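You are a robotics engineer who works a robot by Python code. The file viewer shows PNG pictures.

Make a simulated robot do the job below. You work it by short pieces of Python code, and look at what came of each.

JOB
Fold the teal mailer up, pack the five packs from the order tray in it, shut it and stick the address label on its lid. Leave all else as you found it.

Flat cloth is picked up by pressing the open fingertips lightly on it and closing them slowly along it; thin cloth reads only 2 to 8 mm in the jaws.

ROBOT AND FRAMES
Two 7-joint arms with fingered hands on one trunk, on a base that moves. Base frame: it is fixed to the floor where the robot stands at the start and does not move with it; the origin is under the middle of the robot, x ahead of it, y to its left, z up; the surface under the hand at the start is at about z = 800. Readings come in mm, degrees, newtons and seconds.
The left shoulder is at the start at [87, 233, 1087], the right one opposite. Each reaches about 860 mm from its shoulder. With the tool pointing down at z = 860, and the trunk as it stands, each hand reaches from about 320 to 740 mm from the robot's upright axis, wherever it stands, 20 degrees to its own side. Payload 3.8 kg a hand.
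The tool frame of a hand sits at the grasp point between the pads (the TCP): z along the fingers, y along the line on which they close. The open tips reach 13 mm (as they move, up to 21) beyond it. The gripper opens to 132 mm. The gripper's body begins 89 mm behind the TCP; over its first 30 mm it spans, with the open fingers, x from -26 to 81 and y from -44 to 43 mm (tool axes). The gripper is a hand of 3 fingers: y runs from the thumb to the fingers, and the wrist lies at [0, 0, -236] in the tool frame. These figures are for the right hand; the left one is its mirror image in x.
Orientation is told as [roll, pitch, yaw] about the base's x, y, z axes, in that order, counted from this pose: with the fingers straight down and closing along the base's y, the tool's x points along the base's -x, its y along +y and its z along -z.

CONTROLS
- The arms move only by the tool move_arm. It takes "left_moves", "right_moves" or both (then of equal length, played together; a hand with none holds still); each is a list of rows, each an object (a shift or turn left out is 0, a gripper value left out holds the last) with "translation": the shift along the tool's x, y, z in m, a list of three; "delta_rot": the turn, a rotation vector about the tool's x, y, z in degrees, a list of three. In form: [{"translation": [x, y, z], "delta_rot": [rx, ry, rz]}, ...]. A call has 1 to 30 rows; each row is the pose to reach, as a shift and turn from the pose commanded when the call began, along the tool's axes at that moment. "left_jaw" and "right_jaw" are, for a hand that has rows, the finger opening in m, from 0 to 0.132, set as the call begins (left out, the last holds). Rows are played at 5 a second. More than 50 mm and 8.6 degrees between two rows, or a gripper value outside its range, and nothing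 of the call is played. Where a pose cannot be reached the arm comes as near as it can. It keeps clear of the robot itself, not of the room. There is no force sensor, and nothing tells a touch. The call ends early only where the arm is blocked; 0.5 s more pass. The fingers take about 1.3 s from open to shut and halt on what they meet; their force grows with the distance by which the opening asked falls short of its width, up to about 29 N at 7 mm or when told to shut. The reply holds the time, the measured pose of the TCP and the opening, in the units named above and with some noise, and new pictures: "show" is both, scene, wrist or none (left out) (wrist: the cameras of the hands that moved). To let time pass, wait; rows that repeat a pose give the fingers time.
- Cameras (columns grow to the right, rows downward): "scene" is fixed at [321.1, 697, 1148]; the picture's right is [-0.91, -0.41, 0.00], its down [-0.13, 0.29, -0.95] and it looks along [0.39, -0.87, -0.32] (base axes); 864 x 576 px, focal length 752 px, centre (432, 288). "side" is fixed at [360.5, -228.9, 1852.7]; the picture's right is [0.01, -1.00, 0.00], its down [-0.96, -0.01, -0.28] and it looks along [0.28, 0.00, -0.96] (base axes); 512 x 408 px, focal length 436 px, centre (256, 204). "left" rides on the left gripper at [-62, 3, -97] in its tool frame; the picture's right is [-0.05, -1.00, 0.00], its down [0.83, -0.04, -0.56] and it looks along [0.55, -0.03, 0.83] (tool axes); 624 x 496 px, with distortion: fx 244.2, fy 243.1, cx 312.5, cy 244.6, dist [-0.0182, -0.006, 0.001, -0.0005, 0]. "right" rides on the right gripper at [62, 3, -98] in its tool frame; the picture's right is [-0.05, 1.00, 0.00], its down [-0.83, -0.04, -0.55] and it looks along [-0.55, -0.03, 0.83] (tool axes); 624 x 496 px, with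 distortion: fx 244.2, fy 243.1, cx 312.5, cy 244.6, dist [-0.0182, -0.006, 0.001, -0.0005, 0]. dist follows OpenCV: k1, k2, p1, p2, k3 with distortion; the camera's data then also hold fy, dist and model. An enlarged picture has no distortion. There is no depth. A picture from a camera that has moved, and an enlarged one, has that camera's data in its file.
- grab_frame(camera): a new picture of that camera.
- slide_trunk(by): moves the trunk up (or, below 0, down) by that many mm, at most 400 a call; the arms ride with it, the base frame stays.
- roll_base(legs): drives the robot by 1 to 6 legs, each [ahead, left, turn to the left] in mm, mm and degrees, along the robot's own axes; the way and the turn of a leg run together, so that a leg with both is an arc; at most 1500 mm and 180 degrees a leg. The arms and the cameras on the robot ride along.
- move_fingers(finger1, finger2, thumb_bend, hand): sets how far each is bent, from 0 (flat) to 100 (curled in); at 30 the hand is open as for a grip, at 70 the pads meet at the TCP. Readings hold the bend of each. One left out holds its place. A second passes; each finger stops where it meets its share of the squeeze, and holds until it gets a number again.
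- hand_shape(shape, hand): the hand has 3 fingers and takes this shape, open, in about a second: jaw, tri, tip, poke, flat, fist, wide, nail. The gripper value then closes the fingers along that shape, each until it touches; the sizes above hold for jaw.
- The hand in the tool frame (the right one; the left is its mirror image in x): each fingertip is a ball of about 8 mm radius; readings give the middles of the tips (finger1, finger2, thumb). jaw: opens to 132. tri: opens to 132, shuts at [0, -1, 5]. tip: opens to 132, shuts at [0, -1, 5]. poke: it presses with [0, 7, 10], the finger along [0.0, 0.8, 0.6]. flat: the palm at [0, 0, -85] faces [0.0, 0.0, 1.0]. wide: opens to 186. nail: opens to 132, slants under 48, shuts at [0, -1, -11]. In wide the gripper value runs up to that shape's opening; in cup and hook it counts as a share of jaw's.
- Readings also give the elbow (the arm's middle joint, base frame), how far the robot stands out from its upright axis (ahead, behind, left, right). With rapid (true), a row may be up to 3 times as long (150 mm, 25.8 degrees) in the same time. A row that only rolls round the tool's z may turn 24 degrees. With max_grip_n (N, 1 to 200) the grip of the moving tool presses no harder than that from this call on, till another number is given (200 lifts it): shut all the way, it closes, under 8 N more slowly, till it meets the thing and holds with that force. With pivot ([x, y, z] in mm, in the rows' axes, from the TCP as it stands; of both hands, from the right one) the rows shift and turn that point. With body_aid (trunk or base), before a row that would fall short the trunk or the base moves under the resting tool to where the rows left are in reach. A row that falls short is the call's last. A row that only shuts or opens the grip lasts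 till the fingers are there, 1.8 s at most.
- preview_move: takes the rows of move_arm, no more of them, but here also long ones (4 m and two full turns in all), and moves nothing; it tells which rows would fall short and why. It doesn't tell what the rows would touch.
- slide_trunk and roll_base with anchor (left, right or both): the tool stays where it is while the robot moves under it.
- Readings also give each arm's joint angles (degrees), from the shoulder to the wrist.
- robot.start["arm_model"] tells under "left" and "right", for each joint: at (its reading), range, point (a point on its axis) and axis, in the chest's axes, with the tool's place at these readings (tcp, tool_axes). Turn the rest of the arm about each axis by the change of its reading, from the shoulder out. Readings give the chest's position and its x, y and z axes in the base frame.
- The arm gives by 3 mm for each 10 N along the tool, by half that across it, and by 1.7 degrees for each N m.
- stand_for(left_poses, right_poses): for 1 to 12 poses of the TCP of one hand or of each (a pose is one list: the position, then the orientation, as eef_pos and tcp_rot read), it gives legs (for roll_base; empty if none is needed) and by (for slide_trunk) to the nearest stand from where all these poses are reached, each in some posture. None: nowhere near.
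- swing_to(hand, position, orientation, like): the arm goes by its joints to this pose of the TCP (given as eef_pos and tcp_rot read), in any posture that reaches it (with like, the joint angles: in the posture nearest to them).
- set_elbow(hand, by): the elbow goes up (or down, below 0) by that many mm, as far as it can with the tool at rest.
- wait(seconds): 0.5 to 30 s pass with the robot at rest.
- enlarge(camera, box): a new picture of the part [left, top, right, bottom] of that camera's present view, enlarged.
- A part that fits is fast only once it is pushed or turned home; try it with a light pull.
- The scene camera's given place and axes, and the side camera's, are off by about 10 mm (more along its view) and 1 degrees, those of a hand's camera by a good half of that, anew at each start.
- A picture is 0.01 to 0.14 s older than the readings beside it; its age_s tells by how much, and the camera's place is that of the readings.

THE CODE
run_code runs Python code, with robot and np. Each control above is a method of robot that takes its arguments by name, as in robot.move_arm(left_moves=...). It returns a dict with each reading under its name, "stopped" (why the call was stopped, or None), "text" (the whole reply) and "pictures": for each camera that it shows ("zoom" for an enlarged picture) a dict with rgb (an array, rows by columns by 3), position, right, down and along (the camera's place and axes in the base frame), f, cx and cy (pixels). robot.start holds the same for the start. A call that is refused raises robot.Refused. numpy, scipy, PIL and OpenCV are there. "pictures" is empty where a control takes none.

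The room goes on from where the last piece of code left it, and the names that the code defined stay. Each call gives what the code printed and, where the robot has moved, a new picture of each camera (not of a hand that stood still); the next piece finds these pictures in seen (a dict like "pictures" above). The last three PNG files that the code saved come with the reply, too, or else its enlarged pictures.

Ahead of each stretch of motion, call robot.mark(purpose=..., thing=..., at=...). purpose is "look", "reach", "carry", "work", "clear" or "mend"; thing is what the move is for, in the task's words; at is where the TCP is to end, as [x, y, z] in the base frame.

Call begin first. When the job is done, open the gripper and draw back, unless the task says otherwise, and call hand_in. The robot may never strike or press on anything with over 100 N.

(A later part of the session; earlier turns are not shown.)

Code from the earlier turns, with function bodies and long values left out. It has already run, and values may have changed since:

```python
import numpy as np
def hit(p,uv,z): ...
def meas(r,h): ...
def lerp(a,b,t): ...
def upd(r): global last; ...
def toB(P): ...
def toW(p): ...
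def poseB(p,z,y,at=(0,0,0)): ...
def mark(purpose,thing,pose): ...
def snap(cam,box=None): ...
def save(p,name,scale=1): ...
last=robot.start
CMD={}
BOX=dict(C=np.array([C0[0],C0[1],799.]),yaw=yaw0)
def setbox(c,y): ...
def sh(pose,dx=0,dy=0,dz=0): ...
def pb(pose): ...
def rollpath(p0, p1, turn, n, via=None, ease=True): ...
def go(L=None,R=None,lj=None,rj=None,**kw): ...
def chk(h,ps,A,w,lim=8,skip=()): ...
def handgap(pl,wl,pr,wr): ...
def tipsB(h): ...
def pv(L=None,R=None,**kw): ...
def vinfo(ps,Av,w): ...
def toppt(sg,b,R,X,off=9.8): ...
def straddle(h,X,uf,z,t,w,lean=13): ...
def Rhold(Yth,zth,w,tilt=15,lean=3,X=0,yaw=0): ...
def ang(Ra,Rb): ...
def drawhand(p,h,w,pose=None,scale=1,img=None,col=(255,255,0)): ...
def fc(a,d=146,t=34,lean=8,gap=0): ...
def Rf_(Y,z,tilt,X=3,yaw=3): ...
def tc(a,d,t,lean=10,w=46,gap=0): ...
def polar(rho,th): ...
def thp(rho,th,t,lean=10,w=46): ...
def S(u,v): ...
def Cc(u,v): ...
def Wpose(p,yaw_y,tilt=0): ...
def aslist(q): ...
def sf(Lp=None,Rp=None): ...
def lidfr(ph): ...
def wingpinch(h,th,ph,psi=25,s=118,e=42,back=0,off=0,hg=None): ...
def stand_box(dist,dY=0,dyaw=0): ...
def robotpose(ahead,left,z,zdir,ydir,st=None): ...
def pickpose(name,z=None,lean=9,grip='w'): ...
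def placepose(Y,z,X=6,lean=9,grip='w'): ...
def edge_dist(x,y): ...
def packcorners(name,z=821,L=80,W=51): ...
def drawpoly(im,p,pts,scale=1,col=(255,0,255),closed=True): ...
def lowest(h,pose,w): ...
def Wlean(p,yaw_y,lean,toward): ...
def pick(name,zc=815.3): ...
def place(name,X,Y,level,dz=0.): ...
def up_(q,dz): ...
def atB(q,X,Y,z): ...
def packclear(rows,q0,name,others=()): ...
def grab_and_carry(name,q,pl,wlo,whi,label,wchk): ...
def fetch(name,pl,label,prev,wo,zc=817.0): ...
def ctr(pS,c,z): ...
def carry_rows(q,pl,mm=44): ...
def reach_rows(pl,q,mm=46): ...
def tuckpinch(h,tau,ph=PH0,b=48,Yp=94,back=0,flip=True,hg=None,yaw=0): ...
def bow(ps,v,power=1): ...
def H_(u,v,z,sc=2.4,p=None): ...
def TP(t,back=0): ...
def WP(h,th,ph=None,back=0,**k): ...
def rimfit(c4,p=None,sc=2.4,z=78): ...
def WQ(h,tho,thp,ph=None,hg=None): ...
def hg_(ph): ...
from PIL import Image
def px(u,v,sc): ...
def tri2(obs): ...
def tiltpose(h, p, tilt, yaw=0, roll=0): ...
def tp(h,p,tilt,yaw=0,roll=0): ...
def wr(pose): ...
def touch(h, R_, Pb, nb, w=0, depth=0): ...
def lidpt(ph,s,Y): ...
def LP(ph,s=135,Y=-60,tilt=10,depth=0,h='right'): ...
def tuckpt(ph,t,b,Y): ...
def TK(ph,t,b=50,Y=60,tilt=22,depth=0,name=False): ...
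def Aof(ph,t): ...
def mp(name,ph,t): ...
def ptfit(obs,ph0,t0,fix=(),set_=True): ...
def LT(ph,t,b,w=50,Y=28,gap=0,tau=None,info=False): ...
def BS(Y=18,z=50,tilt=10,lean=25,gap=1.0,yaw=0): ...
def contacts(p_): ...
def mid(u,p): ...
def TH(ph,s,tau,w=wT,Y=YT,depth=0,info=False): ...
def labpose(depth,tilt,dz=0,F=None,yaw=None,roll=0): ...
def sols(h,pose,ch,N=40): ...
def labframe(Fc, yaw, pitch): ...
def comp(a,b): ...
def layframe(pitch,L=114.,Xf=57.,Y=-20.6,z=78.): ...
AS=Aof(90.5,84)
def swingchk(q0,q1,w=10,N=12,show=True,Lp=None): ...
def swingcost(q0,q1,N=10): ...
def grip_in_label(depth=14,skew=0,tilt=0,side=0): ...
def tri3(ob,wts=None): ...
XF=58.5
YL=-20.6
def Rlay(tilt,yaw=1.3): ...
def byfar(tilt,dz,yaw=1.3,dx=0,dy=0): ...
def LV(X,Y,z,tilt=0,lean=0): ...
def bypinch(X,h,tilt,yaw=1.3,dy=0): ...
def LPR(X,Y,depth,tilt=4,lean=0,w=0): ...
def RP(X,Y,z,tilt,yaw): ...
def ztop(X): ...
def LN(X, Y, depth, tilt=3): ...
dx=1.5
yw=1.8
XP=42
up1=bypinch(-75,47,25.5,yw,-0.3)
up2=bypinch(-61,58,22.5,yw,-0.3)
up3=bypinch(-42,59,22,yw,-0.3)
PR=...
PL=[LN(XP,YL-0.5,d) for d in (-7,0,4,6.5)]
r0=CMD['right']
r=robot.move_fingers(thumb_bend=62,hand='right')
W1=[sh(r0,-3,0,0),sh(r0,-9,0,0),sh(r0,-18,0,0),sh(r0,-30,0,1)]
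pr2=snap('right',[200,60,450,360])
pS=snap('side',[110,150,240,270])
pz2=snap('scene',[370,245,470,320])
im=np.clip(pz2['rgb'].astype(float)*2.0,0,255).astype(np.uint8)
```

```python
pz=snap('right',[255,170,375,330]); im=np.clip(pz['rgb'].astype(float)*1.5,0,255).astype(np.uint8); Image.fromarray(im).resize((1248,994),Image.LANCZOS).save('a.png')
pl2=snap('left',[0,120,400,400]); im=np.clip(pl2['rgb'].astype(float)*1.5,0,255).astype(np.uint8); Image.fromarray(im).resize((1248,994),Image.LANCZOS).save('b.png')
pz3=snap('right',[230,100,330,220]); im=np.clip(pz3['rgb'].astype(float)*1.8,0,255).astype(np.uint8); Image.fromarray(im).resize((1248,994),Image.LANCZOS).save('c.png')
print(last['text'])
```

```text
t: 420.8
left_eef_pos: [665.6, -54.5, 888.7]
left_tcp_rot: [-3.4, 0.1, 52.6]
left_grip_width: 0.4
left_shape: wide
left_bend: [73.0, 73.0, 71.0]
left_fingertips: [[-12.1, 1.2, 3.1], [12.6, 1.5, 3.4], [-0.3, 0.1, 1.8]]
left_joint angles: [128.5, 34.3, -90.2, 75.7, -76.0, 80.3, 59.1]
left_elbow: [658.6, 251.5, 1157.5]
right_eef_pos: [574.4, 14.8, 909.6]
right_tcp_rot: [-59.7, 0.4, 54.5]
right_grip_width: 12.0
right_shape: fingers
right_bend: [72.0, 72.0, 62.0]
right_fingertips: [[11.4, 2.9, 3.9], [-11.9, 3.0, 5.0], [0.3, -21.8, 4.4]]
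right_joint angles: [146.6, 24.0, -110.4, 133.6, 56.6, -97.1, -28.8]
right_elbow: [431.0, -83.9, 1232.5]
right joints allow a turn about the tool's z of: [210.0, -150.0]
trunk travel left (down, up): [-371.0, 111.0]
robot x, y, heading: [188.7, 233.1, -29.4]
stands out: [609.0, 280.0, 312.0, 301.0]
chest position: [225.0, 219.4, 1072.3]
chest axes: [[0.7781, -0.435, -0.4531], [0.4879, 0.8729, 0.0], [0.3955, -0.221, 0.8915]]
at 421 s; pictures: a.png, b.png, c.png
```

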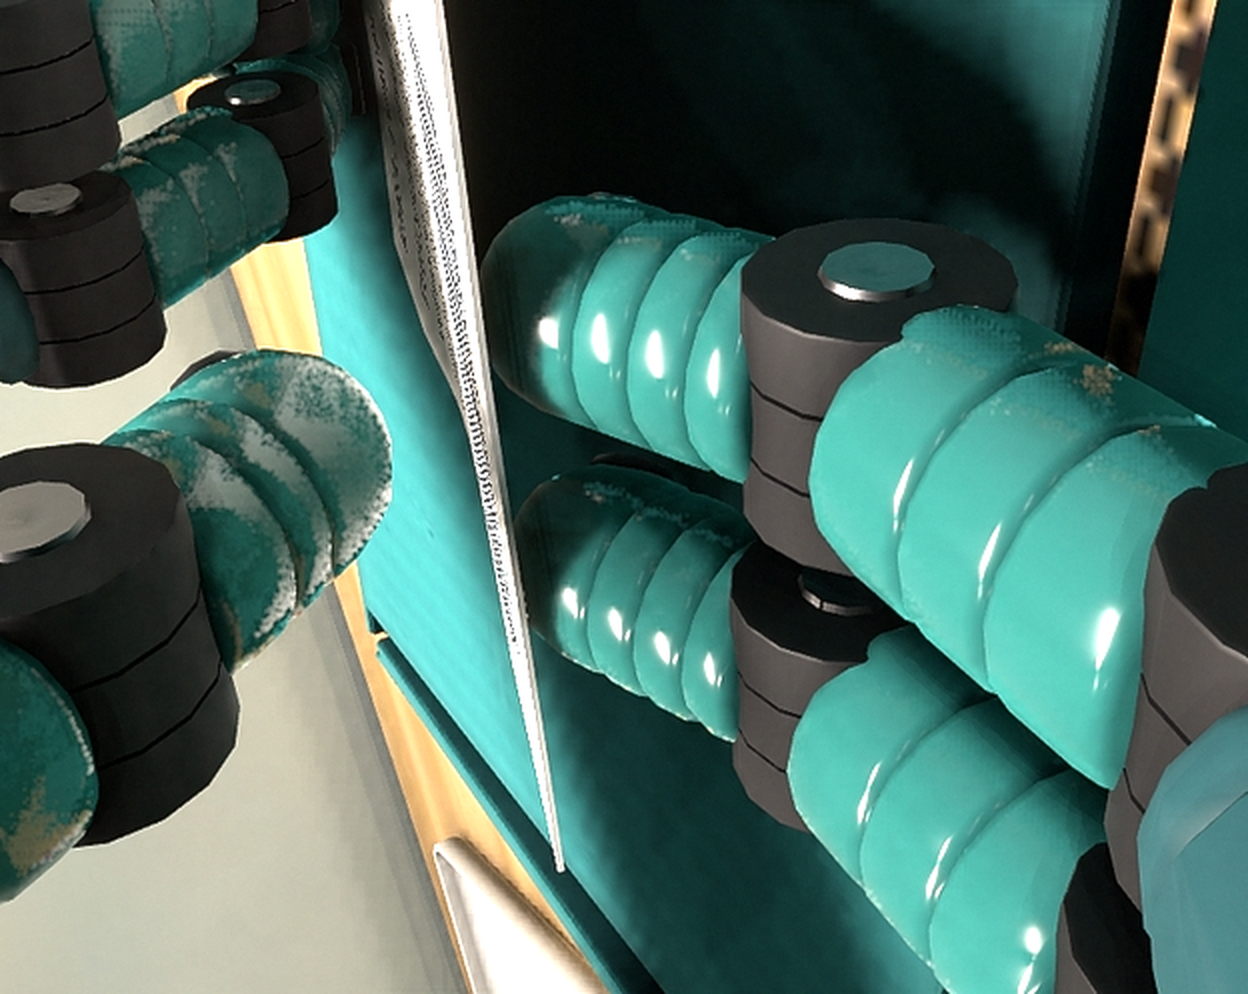

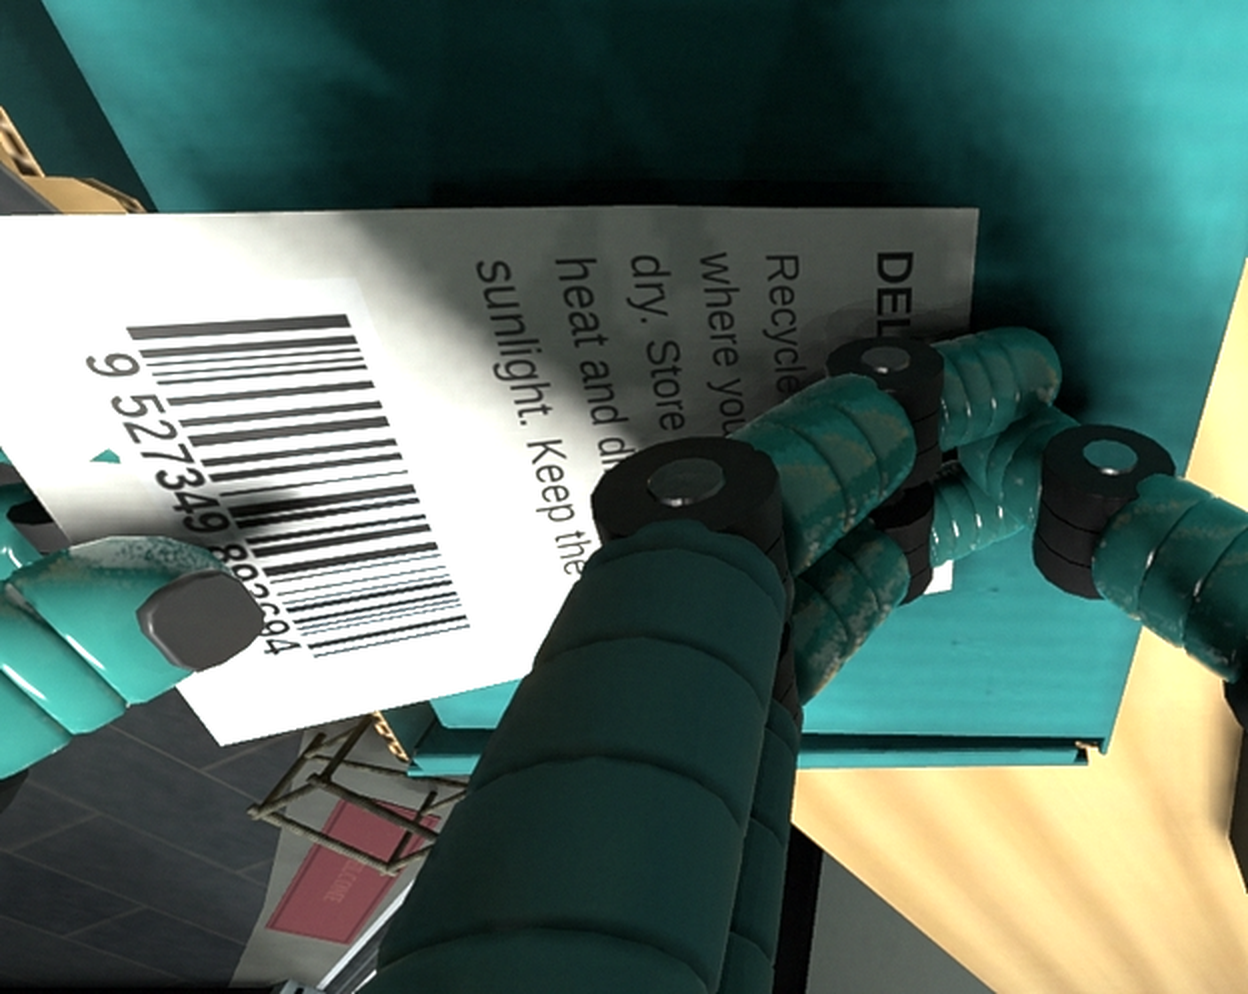

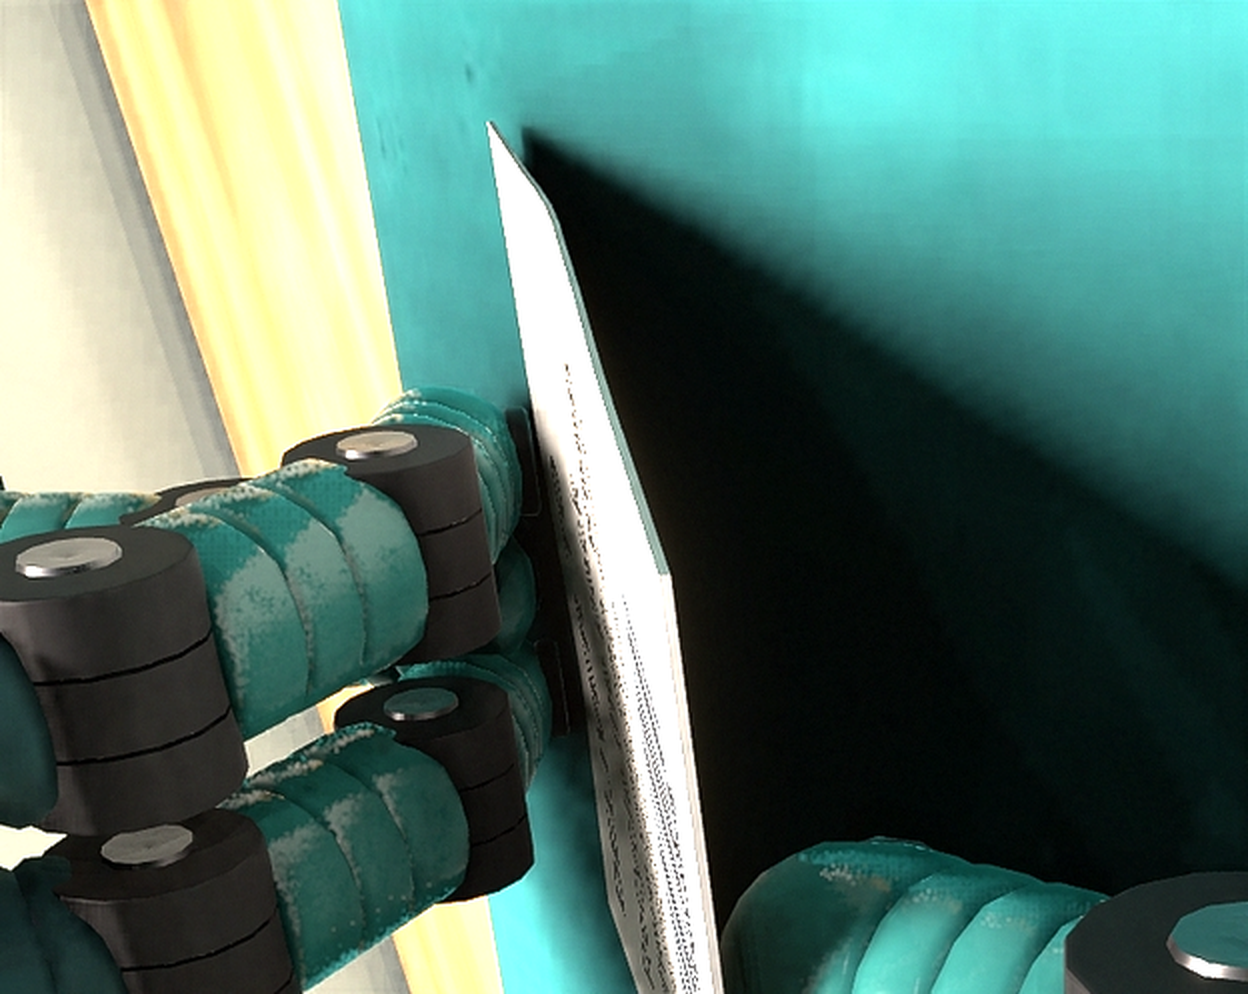

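```python
pS=snap('side',[90,140,250,278]); save(pS,'a.png',2.4)
pS2=snap('side',[110,150,240,270]); pr2=snap('right',[200,60,450,360]); pll=snap('left')
x_,e=tri3([(pS2,px(743,509,2.4)),(pr2,px(337,151,1.6))]); print('BR',toB(x_).round(1),e)
x2,e=tri3([(pS2,px(243,604,2.4)),(pr2,px(444,660,1.6))]); print('FL',toB(x2).round(1),e)
print('FR',toB(H_(449,776,toB(x2)[2],2.4,pS2)).round(1),'edge',toB(H_(680,458,toB(x_)[2],2.4,pS2)).round(1))
print('box bR',toB(H_(1011,530,78,2.4,pS2)).round(1),'back edge',toB(H_(725,303,78,2.4,pS2)).round(1),'front',toB(H_(3,490,77,2.4,pS2)).round(1),toB(H_(200,660,77,2.4,pS2)).round(1))
print(tipsB('right'))
```

```text
BR [ 35.2 -62.   79.5] [0.4, 0.4]
FL [-72.3  18.4 110.6] [0.1, 0.1]
FR [-73.5 -56.9 110.6] edge [ 35.7 -37.9  79.5]
box bR [  77.2 -124.7   78. ] back edge [ 79.1 -17.3  78. ] front [-88.8 107.3  77. ] [-90.9  29.9  77. ]
[array([-69. , -33.5, 106.2]), array([-68.9, -10.2, 105.4]), array([-56.5, -21.8, 127.2])]
at 421 s; pictures: a.png
```

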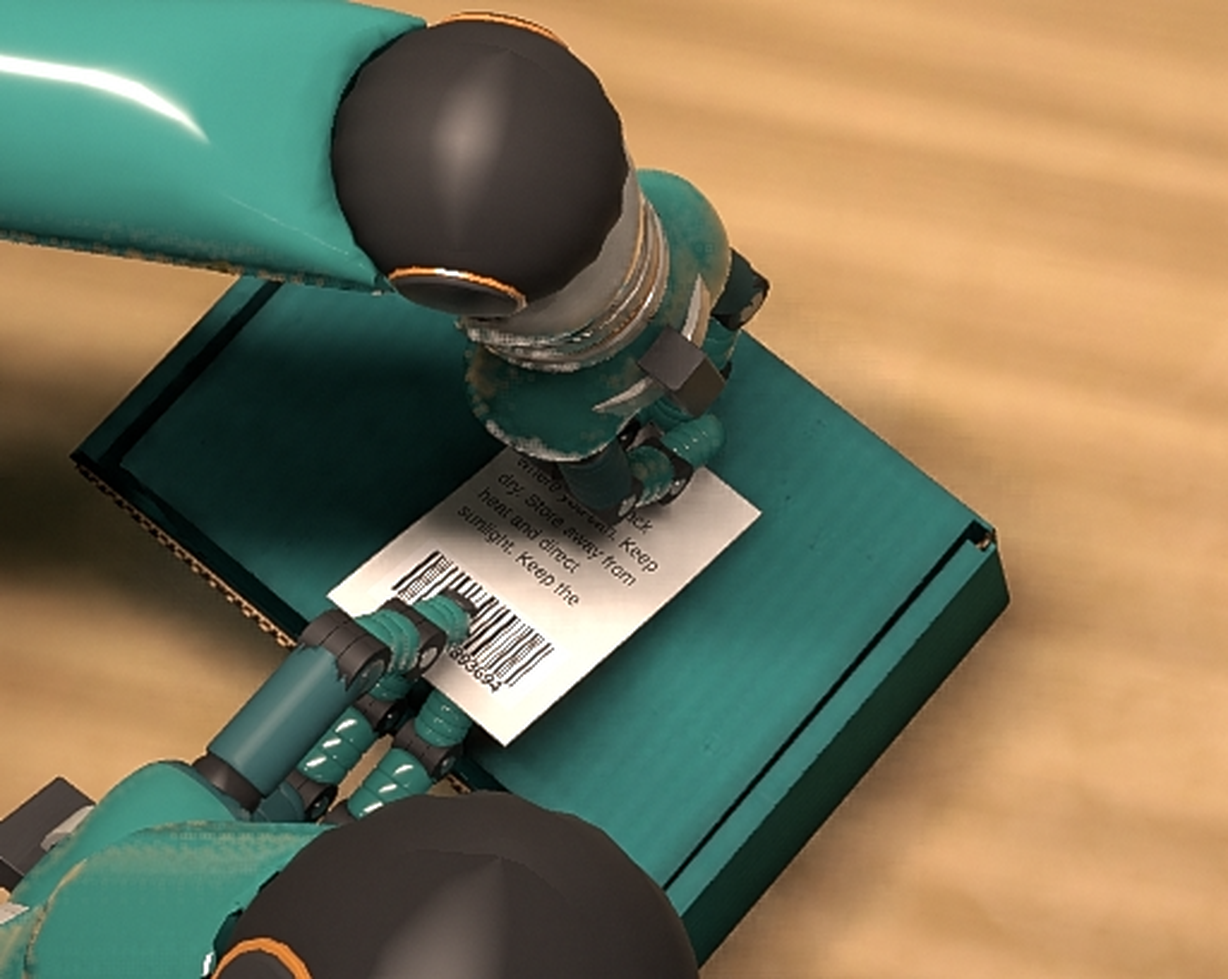

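```python
c=toW(np.array([-7,-0.5,0])); setbox(np.array([c[0],c[1],799.]),BOX['yaw']-0.9)
print(toB(x_).round(1),toB(x2).round(1),toB(H_(1011,530,78,2.4,pS2)).round(1),tipsB('right'))
def ztop(X): return 77.0-1.0*(52-X)/85
def LX(X,Y,depth):
    return poseB([X,Y,ztop(X)+13.3-depth],[0,0,-1.],[0,1.,0])
r0=CMD['right']; l0=CMD['left']; print(pb(r0),pb(meas(last,'right')))
RT=sh(r0,20.5,2,-1.5)
print(chk('right',[RT],AS,0,lim=15))
LH=LX(32,YL,-24)
PL,g=rollpath(sh(l0,0,0,26),LH,90,7,via=[[46,-20,120]])
PL=[sh(l0,0,0,10),sh(l0,0,0,26)]+PL; print(g)
PR=[r0,r0,r0]+[lerp(sh(r0,0,0,2),sh(RT,0,0,3.5),u) for u in (.1,.35,.65,.9,1)]+[RT]
for l,r in zip(PL,PR): print(toB(r[0]).round(1),toB(l[0]).round(0),round(handgap(l,0,r,28)))
print(round(handgap(LX(32,YL,5),0,RT,28)))
print(pv(PL+[LX(32,YL,6)],PR+[RT],rapid=True))
```

```text
[ 43.2 -60.8  79.5] [-65.6  17.9 110.6] [  86.1 -122.8   78. ] [array([-61.4, -33.9, 106.2]), array([-61.7, -10.6, 105.4]), array([-49.1, -22.1, 127.2])]
P[-61.3 -22.  108.2] x[ 0.05 -1.   -0.  ] y[-0.5  -0.02 -0.87] z[ 0.87  0.04 -0.5 ] P[-63.9 -22.6 110.6] x[ 0.05 -1.    0.01] y[-0.5  -0.03 -0.86] z[ 0.86  0.04 -0.5 ]
{'F': (4.3, 0), 'lid': (3.1, 0), 'tuck': (4.7, 0)}
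90.90000000000002
[-61.3 -22.  108.2] [ 50. -20.  93.] 31
[-61.3 -22.  108.2] [ 50. -20. 109.] 36
[-61.3 -22.  108.2] [ 49. -20. 111.] 35
[-59.2 -21.8 110.2] [ 47. -20. 113.] 32
[-54.1 -21.3 110.2] [ 45. -20. 115.] 32
[-47.9 -20.7 110.2] [ 42. -20. 116.] 30
[-42.8 -20.2 110.2] [ 38. -20. 116.] 28
[-40.8 -20.  110.2] [ 35. -20. 115.] 29
[-40.8 -20.  106.7] [ 32. -21. 114.] 30
30
every row is in reach
at 421 s; pictures: scene, side
```

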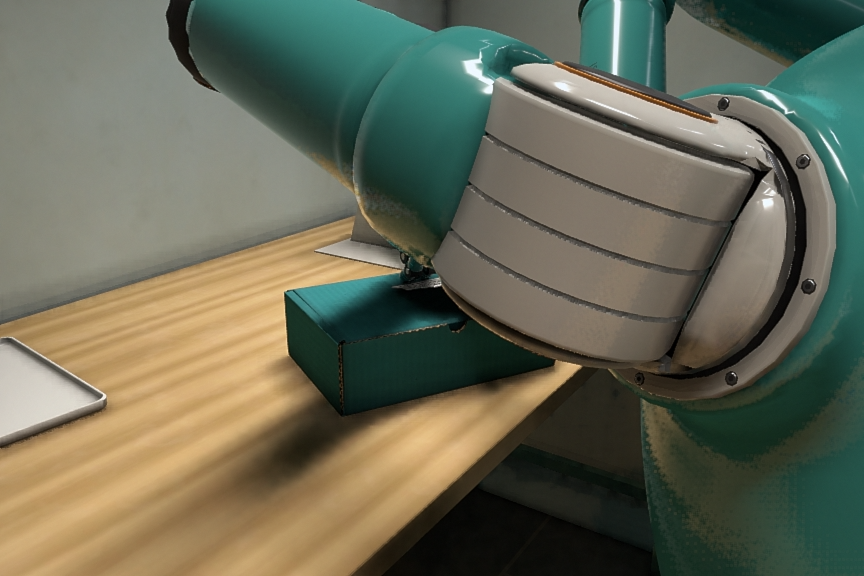

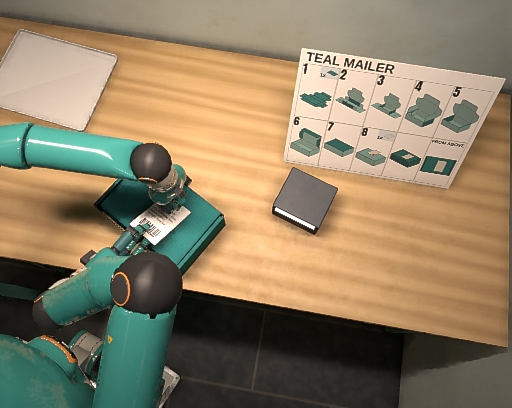

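```python
PR=[r0,r0,r0]+[lerp(sh(r0,0,0,3),sh(RT,-1,0,5),u) for u in (.1,.35,.65,.9,1)]+[sh(RT,-1,0,0)]
mark('mend','address label',PR[-1])
go(PL,PR,rapid=True)
print(pb(meas(last,'right')),pb(PR[-1]),last['right_fingertips'])
print(pb(meas(last,'left')),pb(PL[-1]),tipsB('left'))
pr2=snap('right',[200,60,450,360]); save(pr2,'b.png',1.6)
pS=snap('side',[110,150,240,270]); save(pS,'a.png',2.4)
pll=snap('left')
```

```text
P[-42.  -20.3 108.2] x[ 0.05 -1.    0.01] y[-0.5  -0.03 -0.86] z[ 0.86  0.04 -0.5 ] P[-41.8 -20.  106.7] x[ 0.05 -1.   -0.  ] y[-0.5  -0.02 -0.87] z[ 0.87  0.04 -0.5 ] [[11.4, 2.9, 3.9], [-11.9, 3.0, 5.0], [0.3, -21.8, 4.4]]
P[ 32.6 -19.6 116.6] x[-1.  0. -0.] y[0. 1. 0.] z[ 0.  0. -1.] P[ 32.  -20.6 114.1] x[-1.  0. -0.] y[0. 1. 0.] z[ 0.  0. -1.] [array([ 44.7, -18.4, 113.5]), array([ 20. , -18. , 113.2]), array([ 32.9, -19.5, 114.8])]
at 426 s; pictures: scene, right, left, side, b.png, a.png
```

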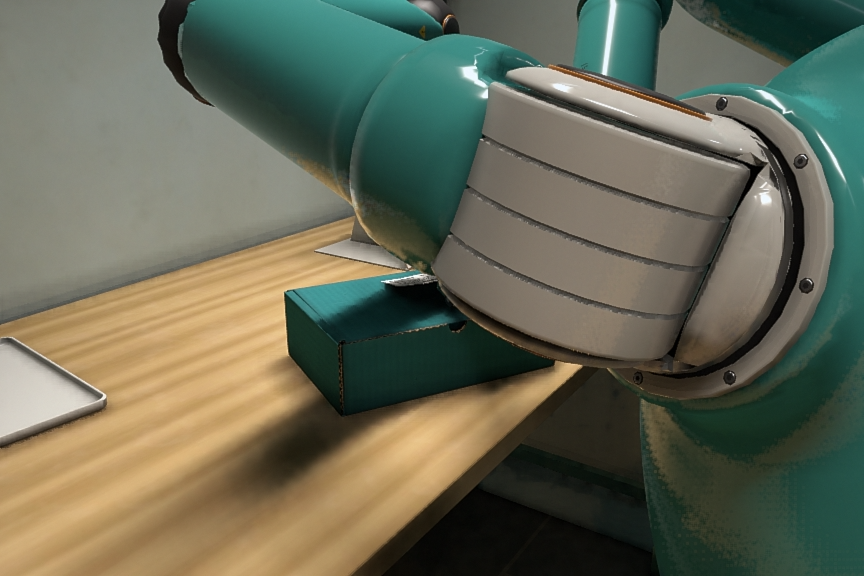

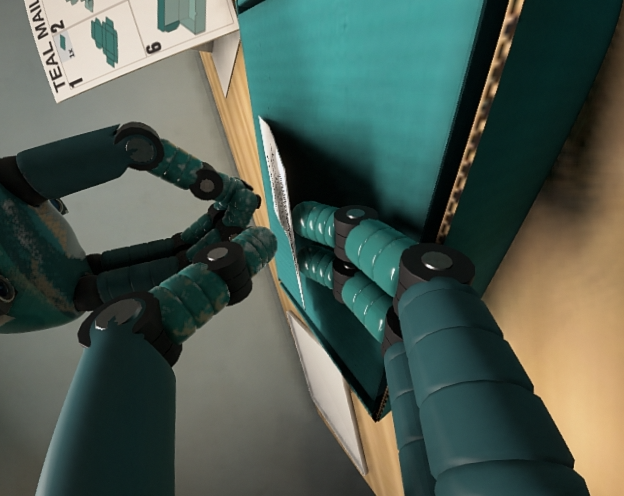

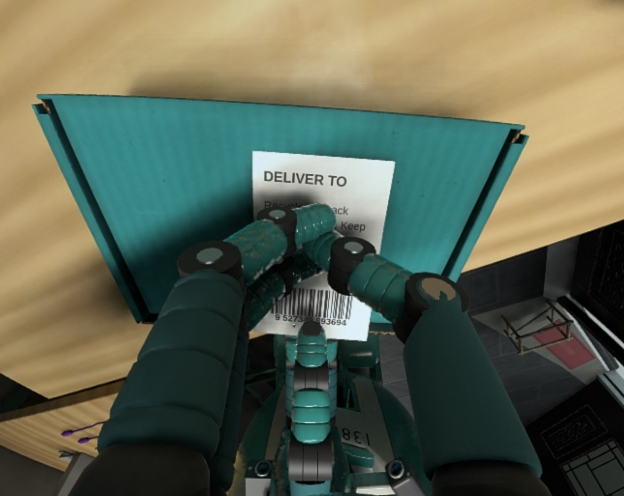

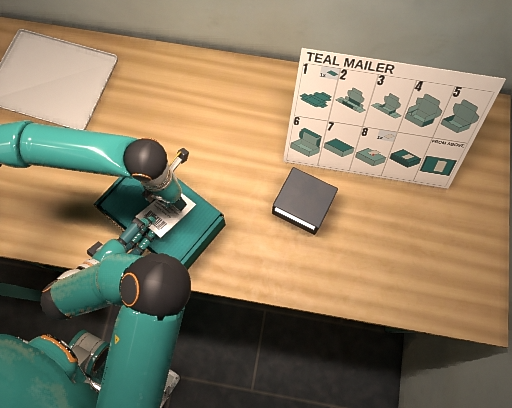

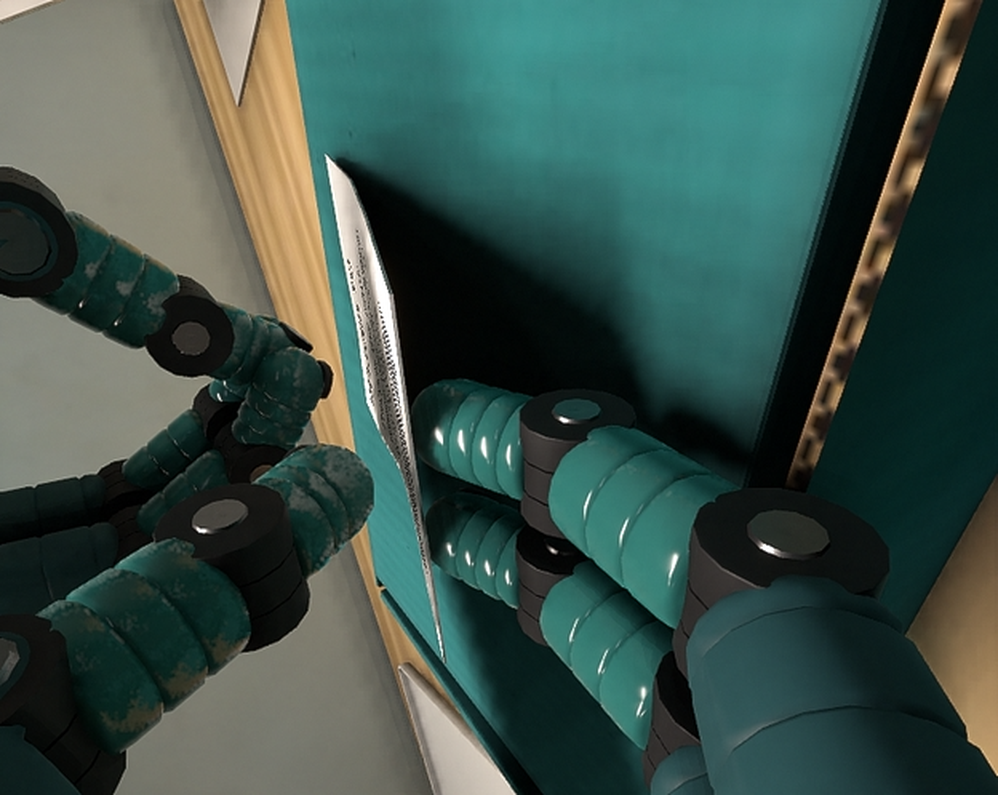

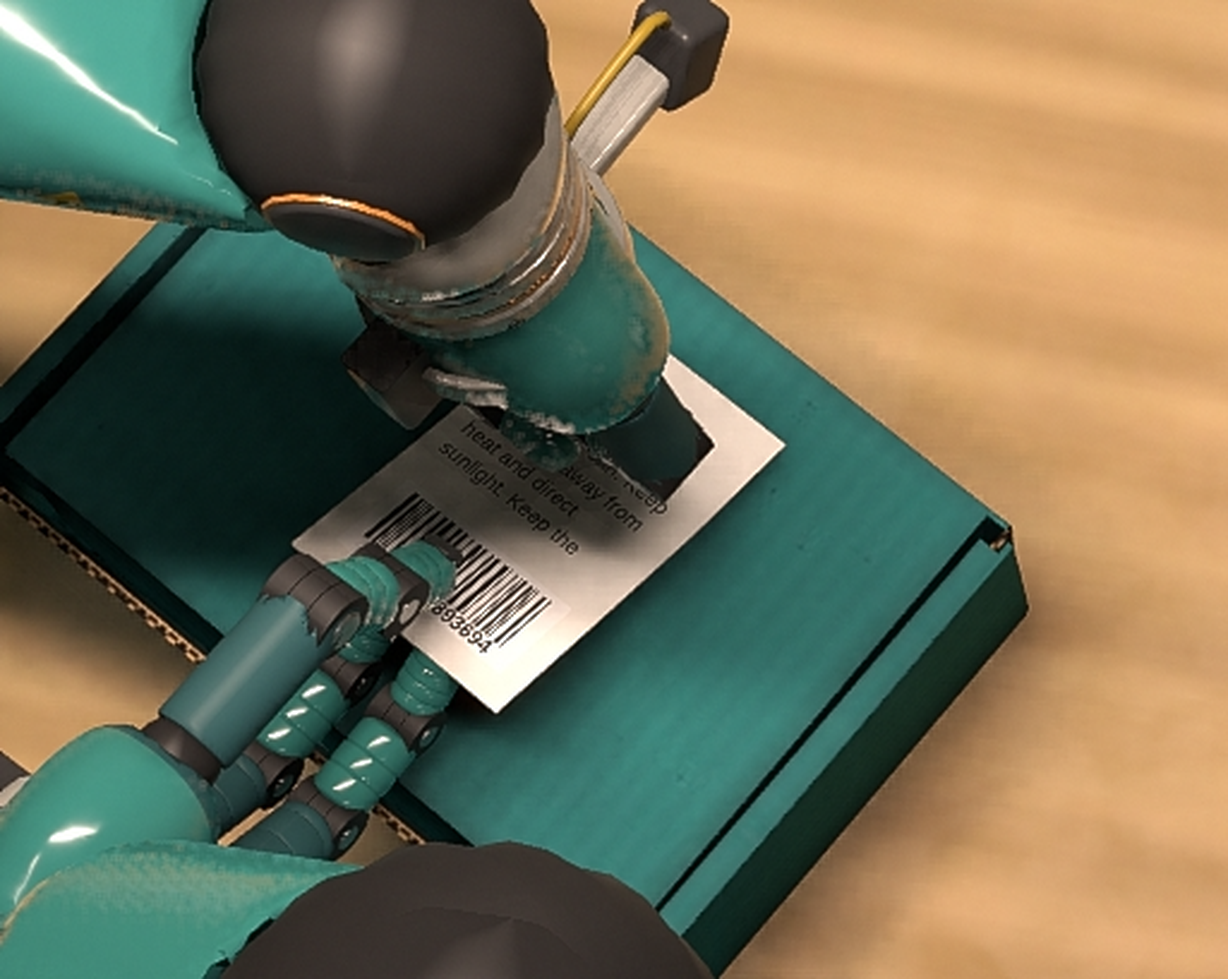

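```python
print('BR',toB(H_(786,445,78,2.4,pS)).round(1),'edge',toB(H_(668,354,78,2.4,pS)).round(1),toB(hit(pll,(252,151),877)).round(1),toB(hit(pll,(395,160),877)).round(1),toB(hit(pll,(38,95),877)).round(1),toB(hit(pll,(524,126),877)).round(1))
PL=[LX(31.5,YL-1.5,d) for d in (-15,-7,0,5,7.5)]
mark('work','address label',PL[-1])
go(PL,None)
print(pb(meas(last,'left')),pb(PL[-1]),tipsB('left'))
pr2=snap('right',[200,60,450,360]); save(pr2,'b.png',1.6)
pS=snap('side',[110,150,240,270]); save(pS,'a.png',2.4)
pz2=snap('scene',[370,245,470,320]); im=np.clip(pz2['rgb'].astype(float)*2.0,0,255).astype(np.uint8); Image.fromarray(im).save('c.png')
```

```text
BR [ 65.2 -57.1  78. ] edge [ 64.6 -12.9  78. ] [62.2 17.3 78. ] [ 62.5 -59.6  78. ] [ 81.3 116.6  78. ] [  83.1 -120.3   78. ]
P[ 32.3 -20.8  90.2] x[-1. -0. -0.] y[-0.  1.  0.] z[ 0.  0. -1.] P[ 31.5 -22.1  82.6] x[-1.  0.  0.] y[-0.  1.  0.] z[ 0.  0. -1.] [array([ 44.4, -19.6,  87.1]), array([ 20.4, -20.6,  87.1]), array([ 32.6, -20.7,  88.4])]
at 428 s; pictures: scene, left, side, b.png, a.png, c.png
```

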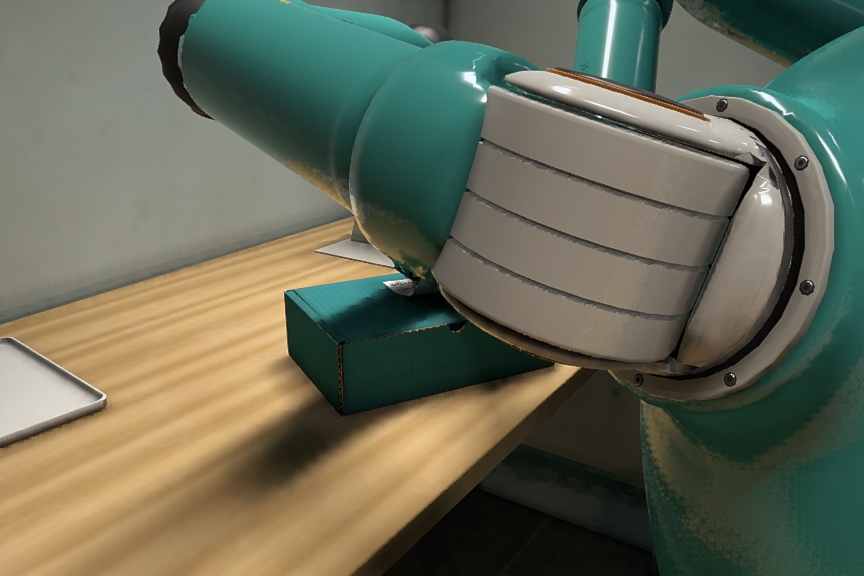

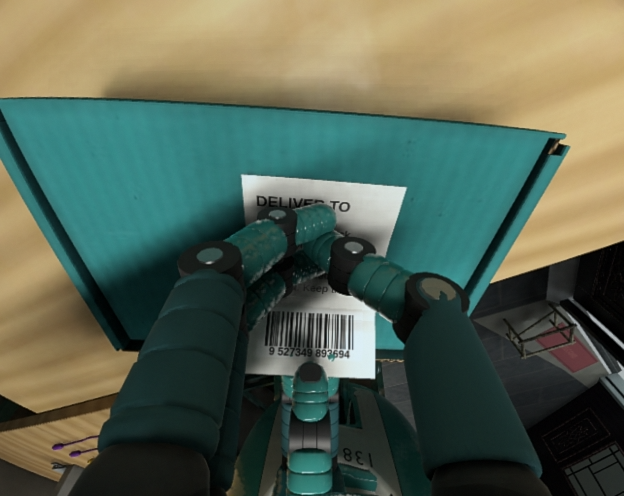

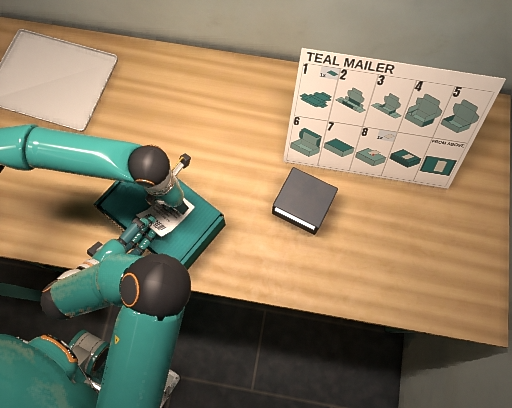

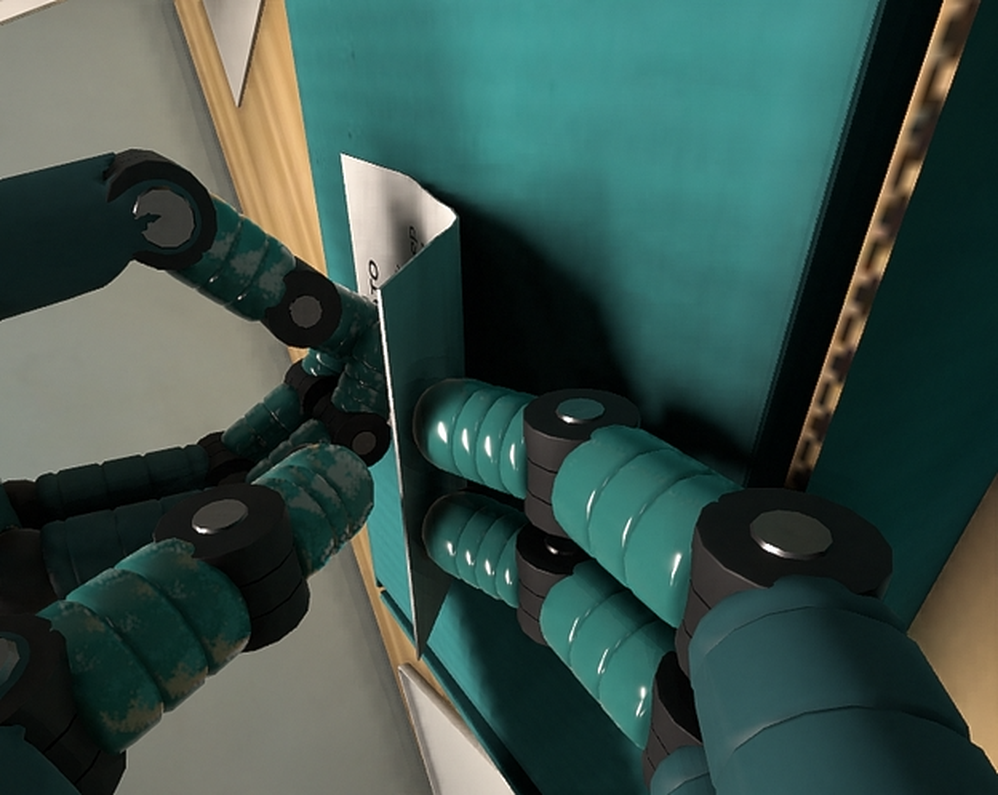

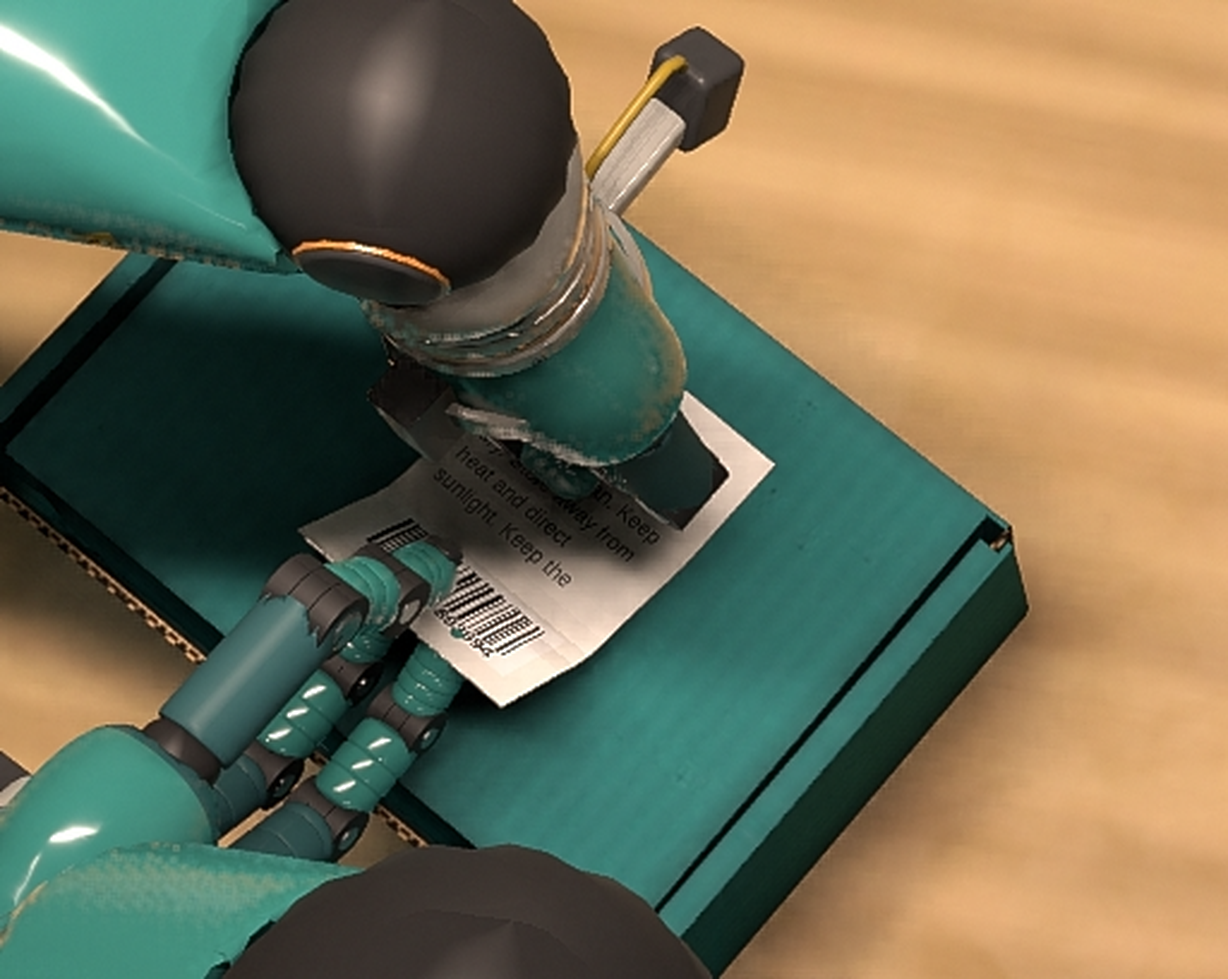

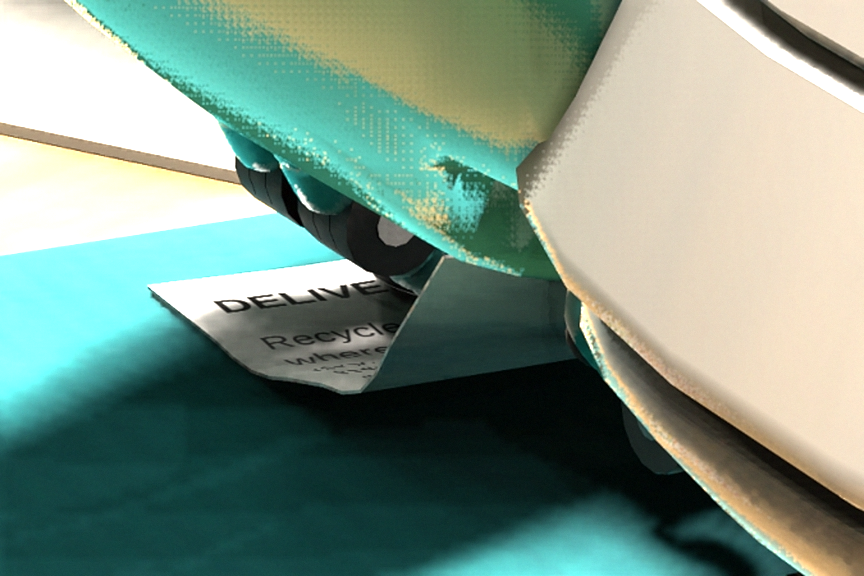

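```python
print('BR',toB(H_(775,465,77.5,2.4,pS)).round(1),'edge',toB(H_(686,393,77.5,2.4,pS)).round(1))
r0=CMD['right']
W1=[sh(r0,-1,0,11),sh(r0,-2,0,12),sh(r0,-48,0,13),sh(r0,-48,0,13)]
print(chk('right',[lerp(W1[1],W1[2],u) for u in (0,.2,.4,.6,1)],AS,24,lim=15),round(handgap(CMD['left'],0,W1[1],24)))
t=pv(None,W1,rapid=True); print(t)
if t.startswith('every'):
    mark('clear','address label',W1[-1])
    go(None,W1,rj=24,rapid=True)
    print(pb(meas(last,'right')),pb(meas(last,'left')),last['right_fingertips'])
    pr2=snap('right',[200,60,450,360]); save(pr2,'b.png',1.6)
    pS=snap('side',[110,150,240,270]); save(pS,'a.png',2.4)
    pz2=snap('scene',[370,245,470,320]); im=np.clip(pz2['rgb'].astype(float)*2.0,0,255).astype(np.uint8); Image.fromarray(im).save('c.png')
```

```text
BR [ 58.9 -58.4  77.5] edge [ 59.1 -24.6  77.5]
{'F': (6.9, 1), 'lid': (7.6, 0), 'tuck': (7.7, 0)} 27
every row is in reach
P[-90.3 -19.6 120.6] x[ 0.05 -1.    0.01] y[-0.5  -0.03 -0.86] z[ 0.86  0.04 -0.5 ] P[ 32.4 -20.8  89.8] x[-1.   -0.   -0.01] y[-0.  1.  0.] z[ 0.01  0.   -1.  ] [[11.2, 20.4, 5.1], [-12.4, 20.3, 5.1], [0.3, -21.8, 4.4]]
at 430 s; pictures: scene, right, side, b.png, a.png, c.png
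```

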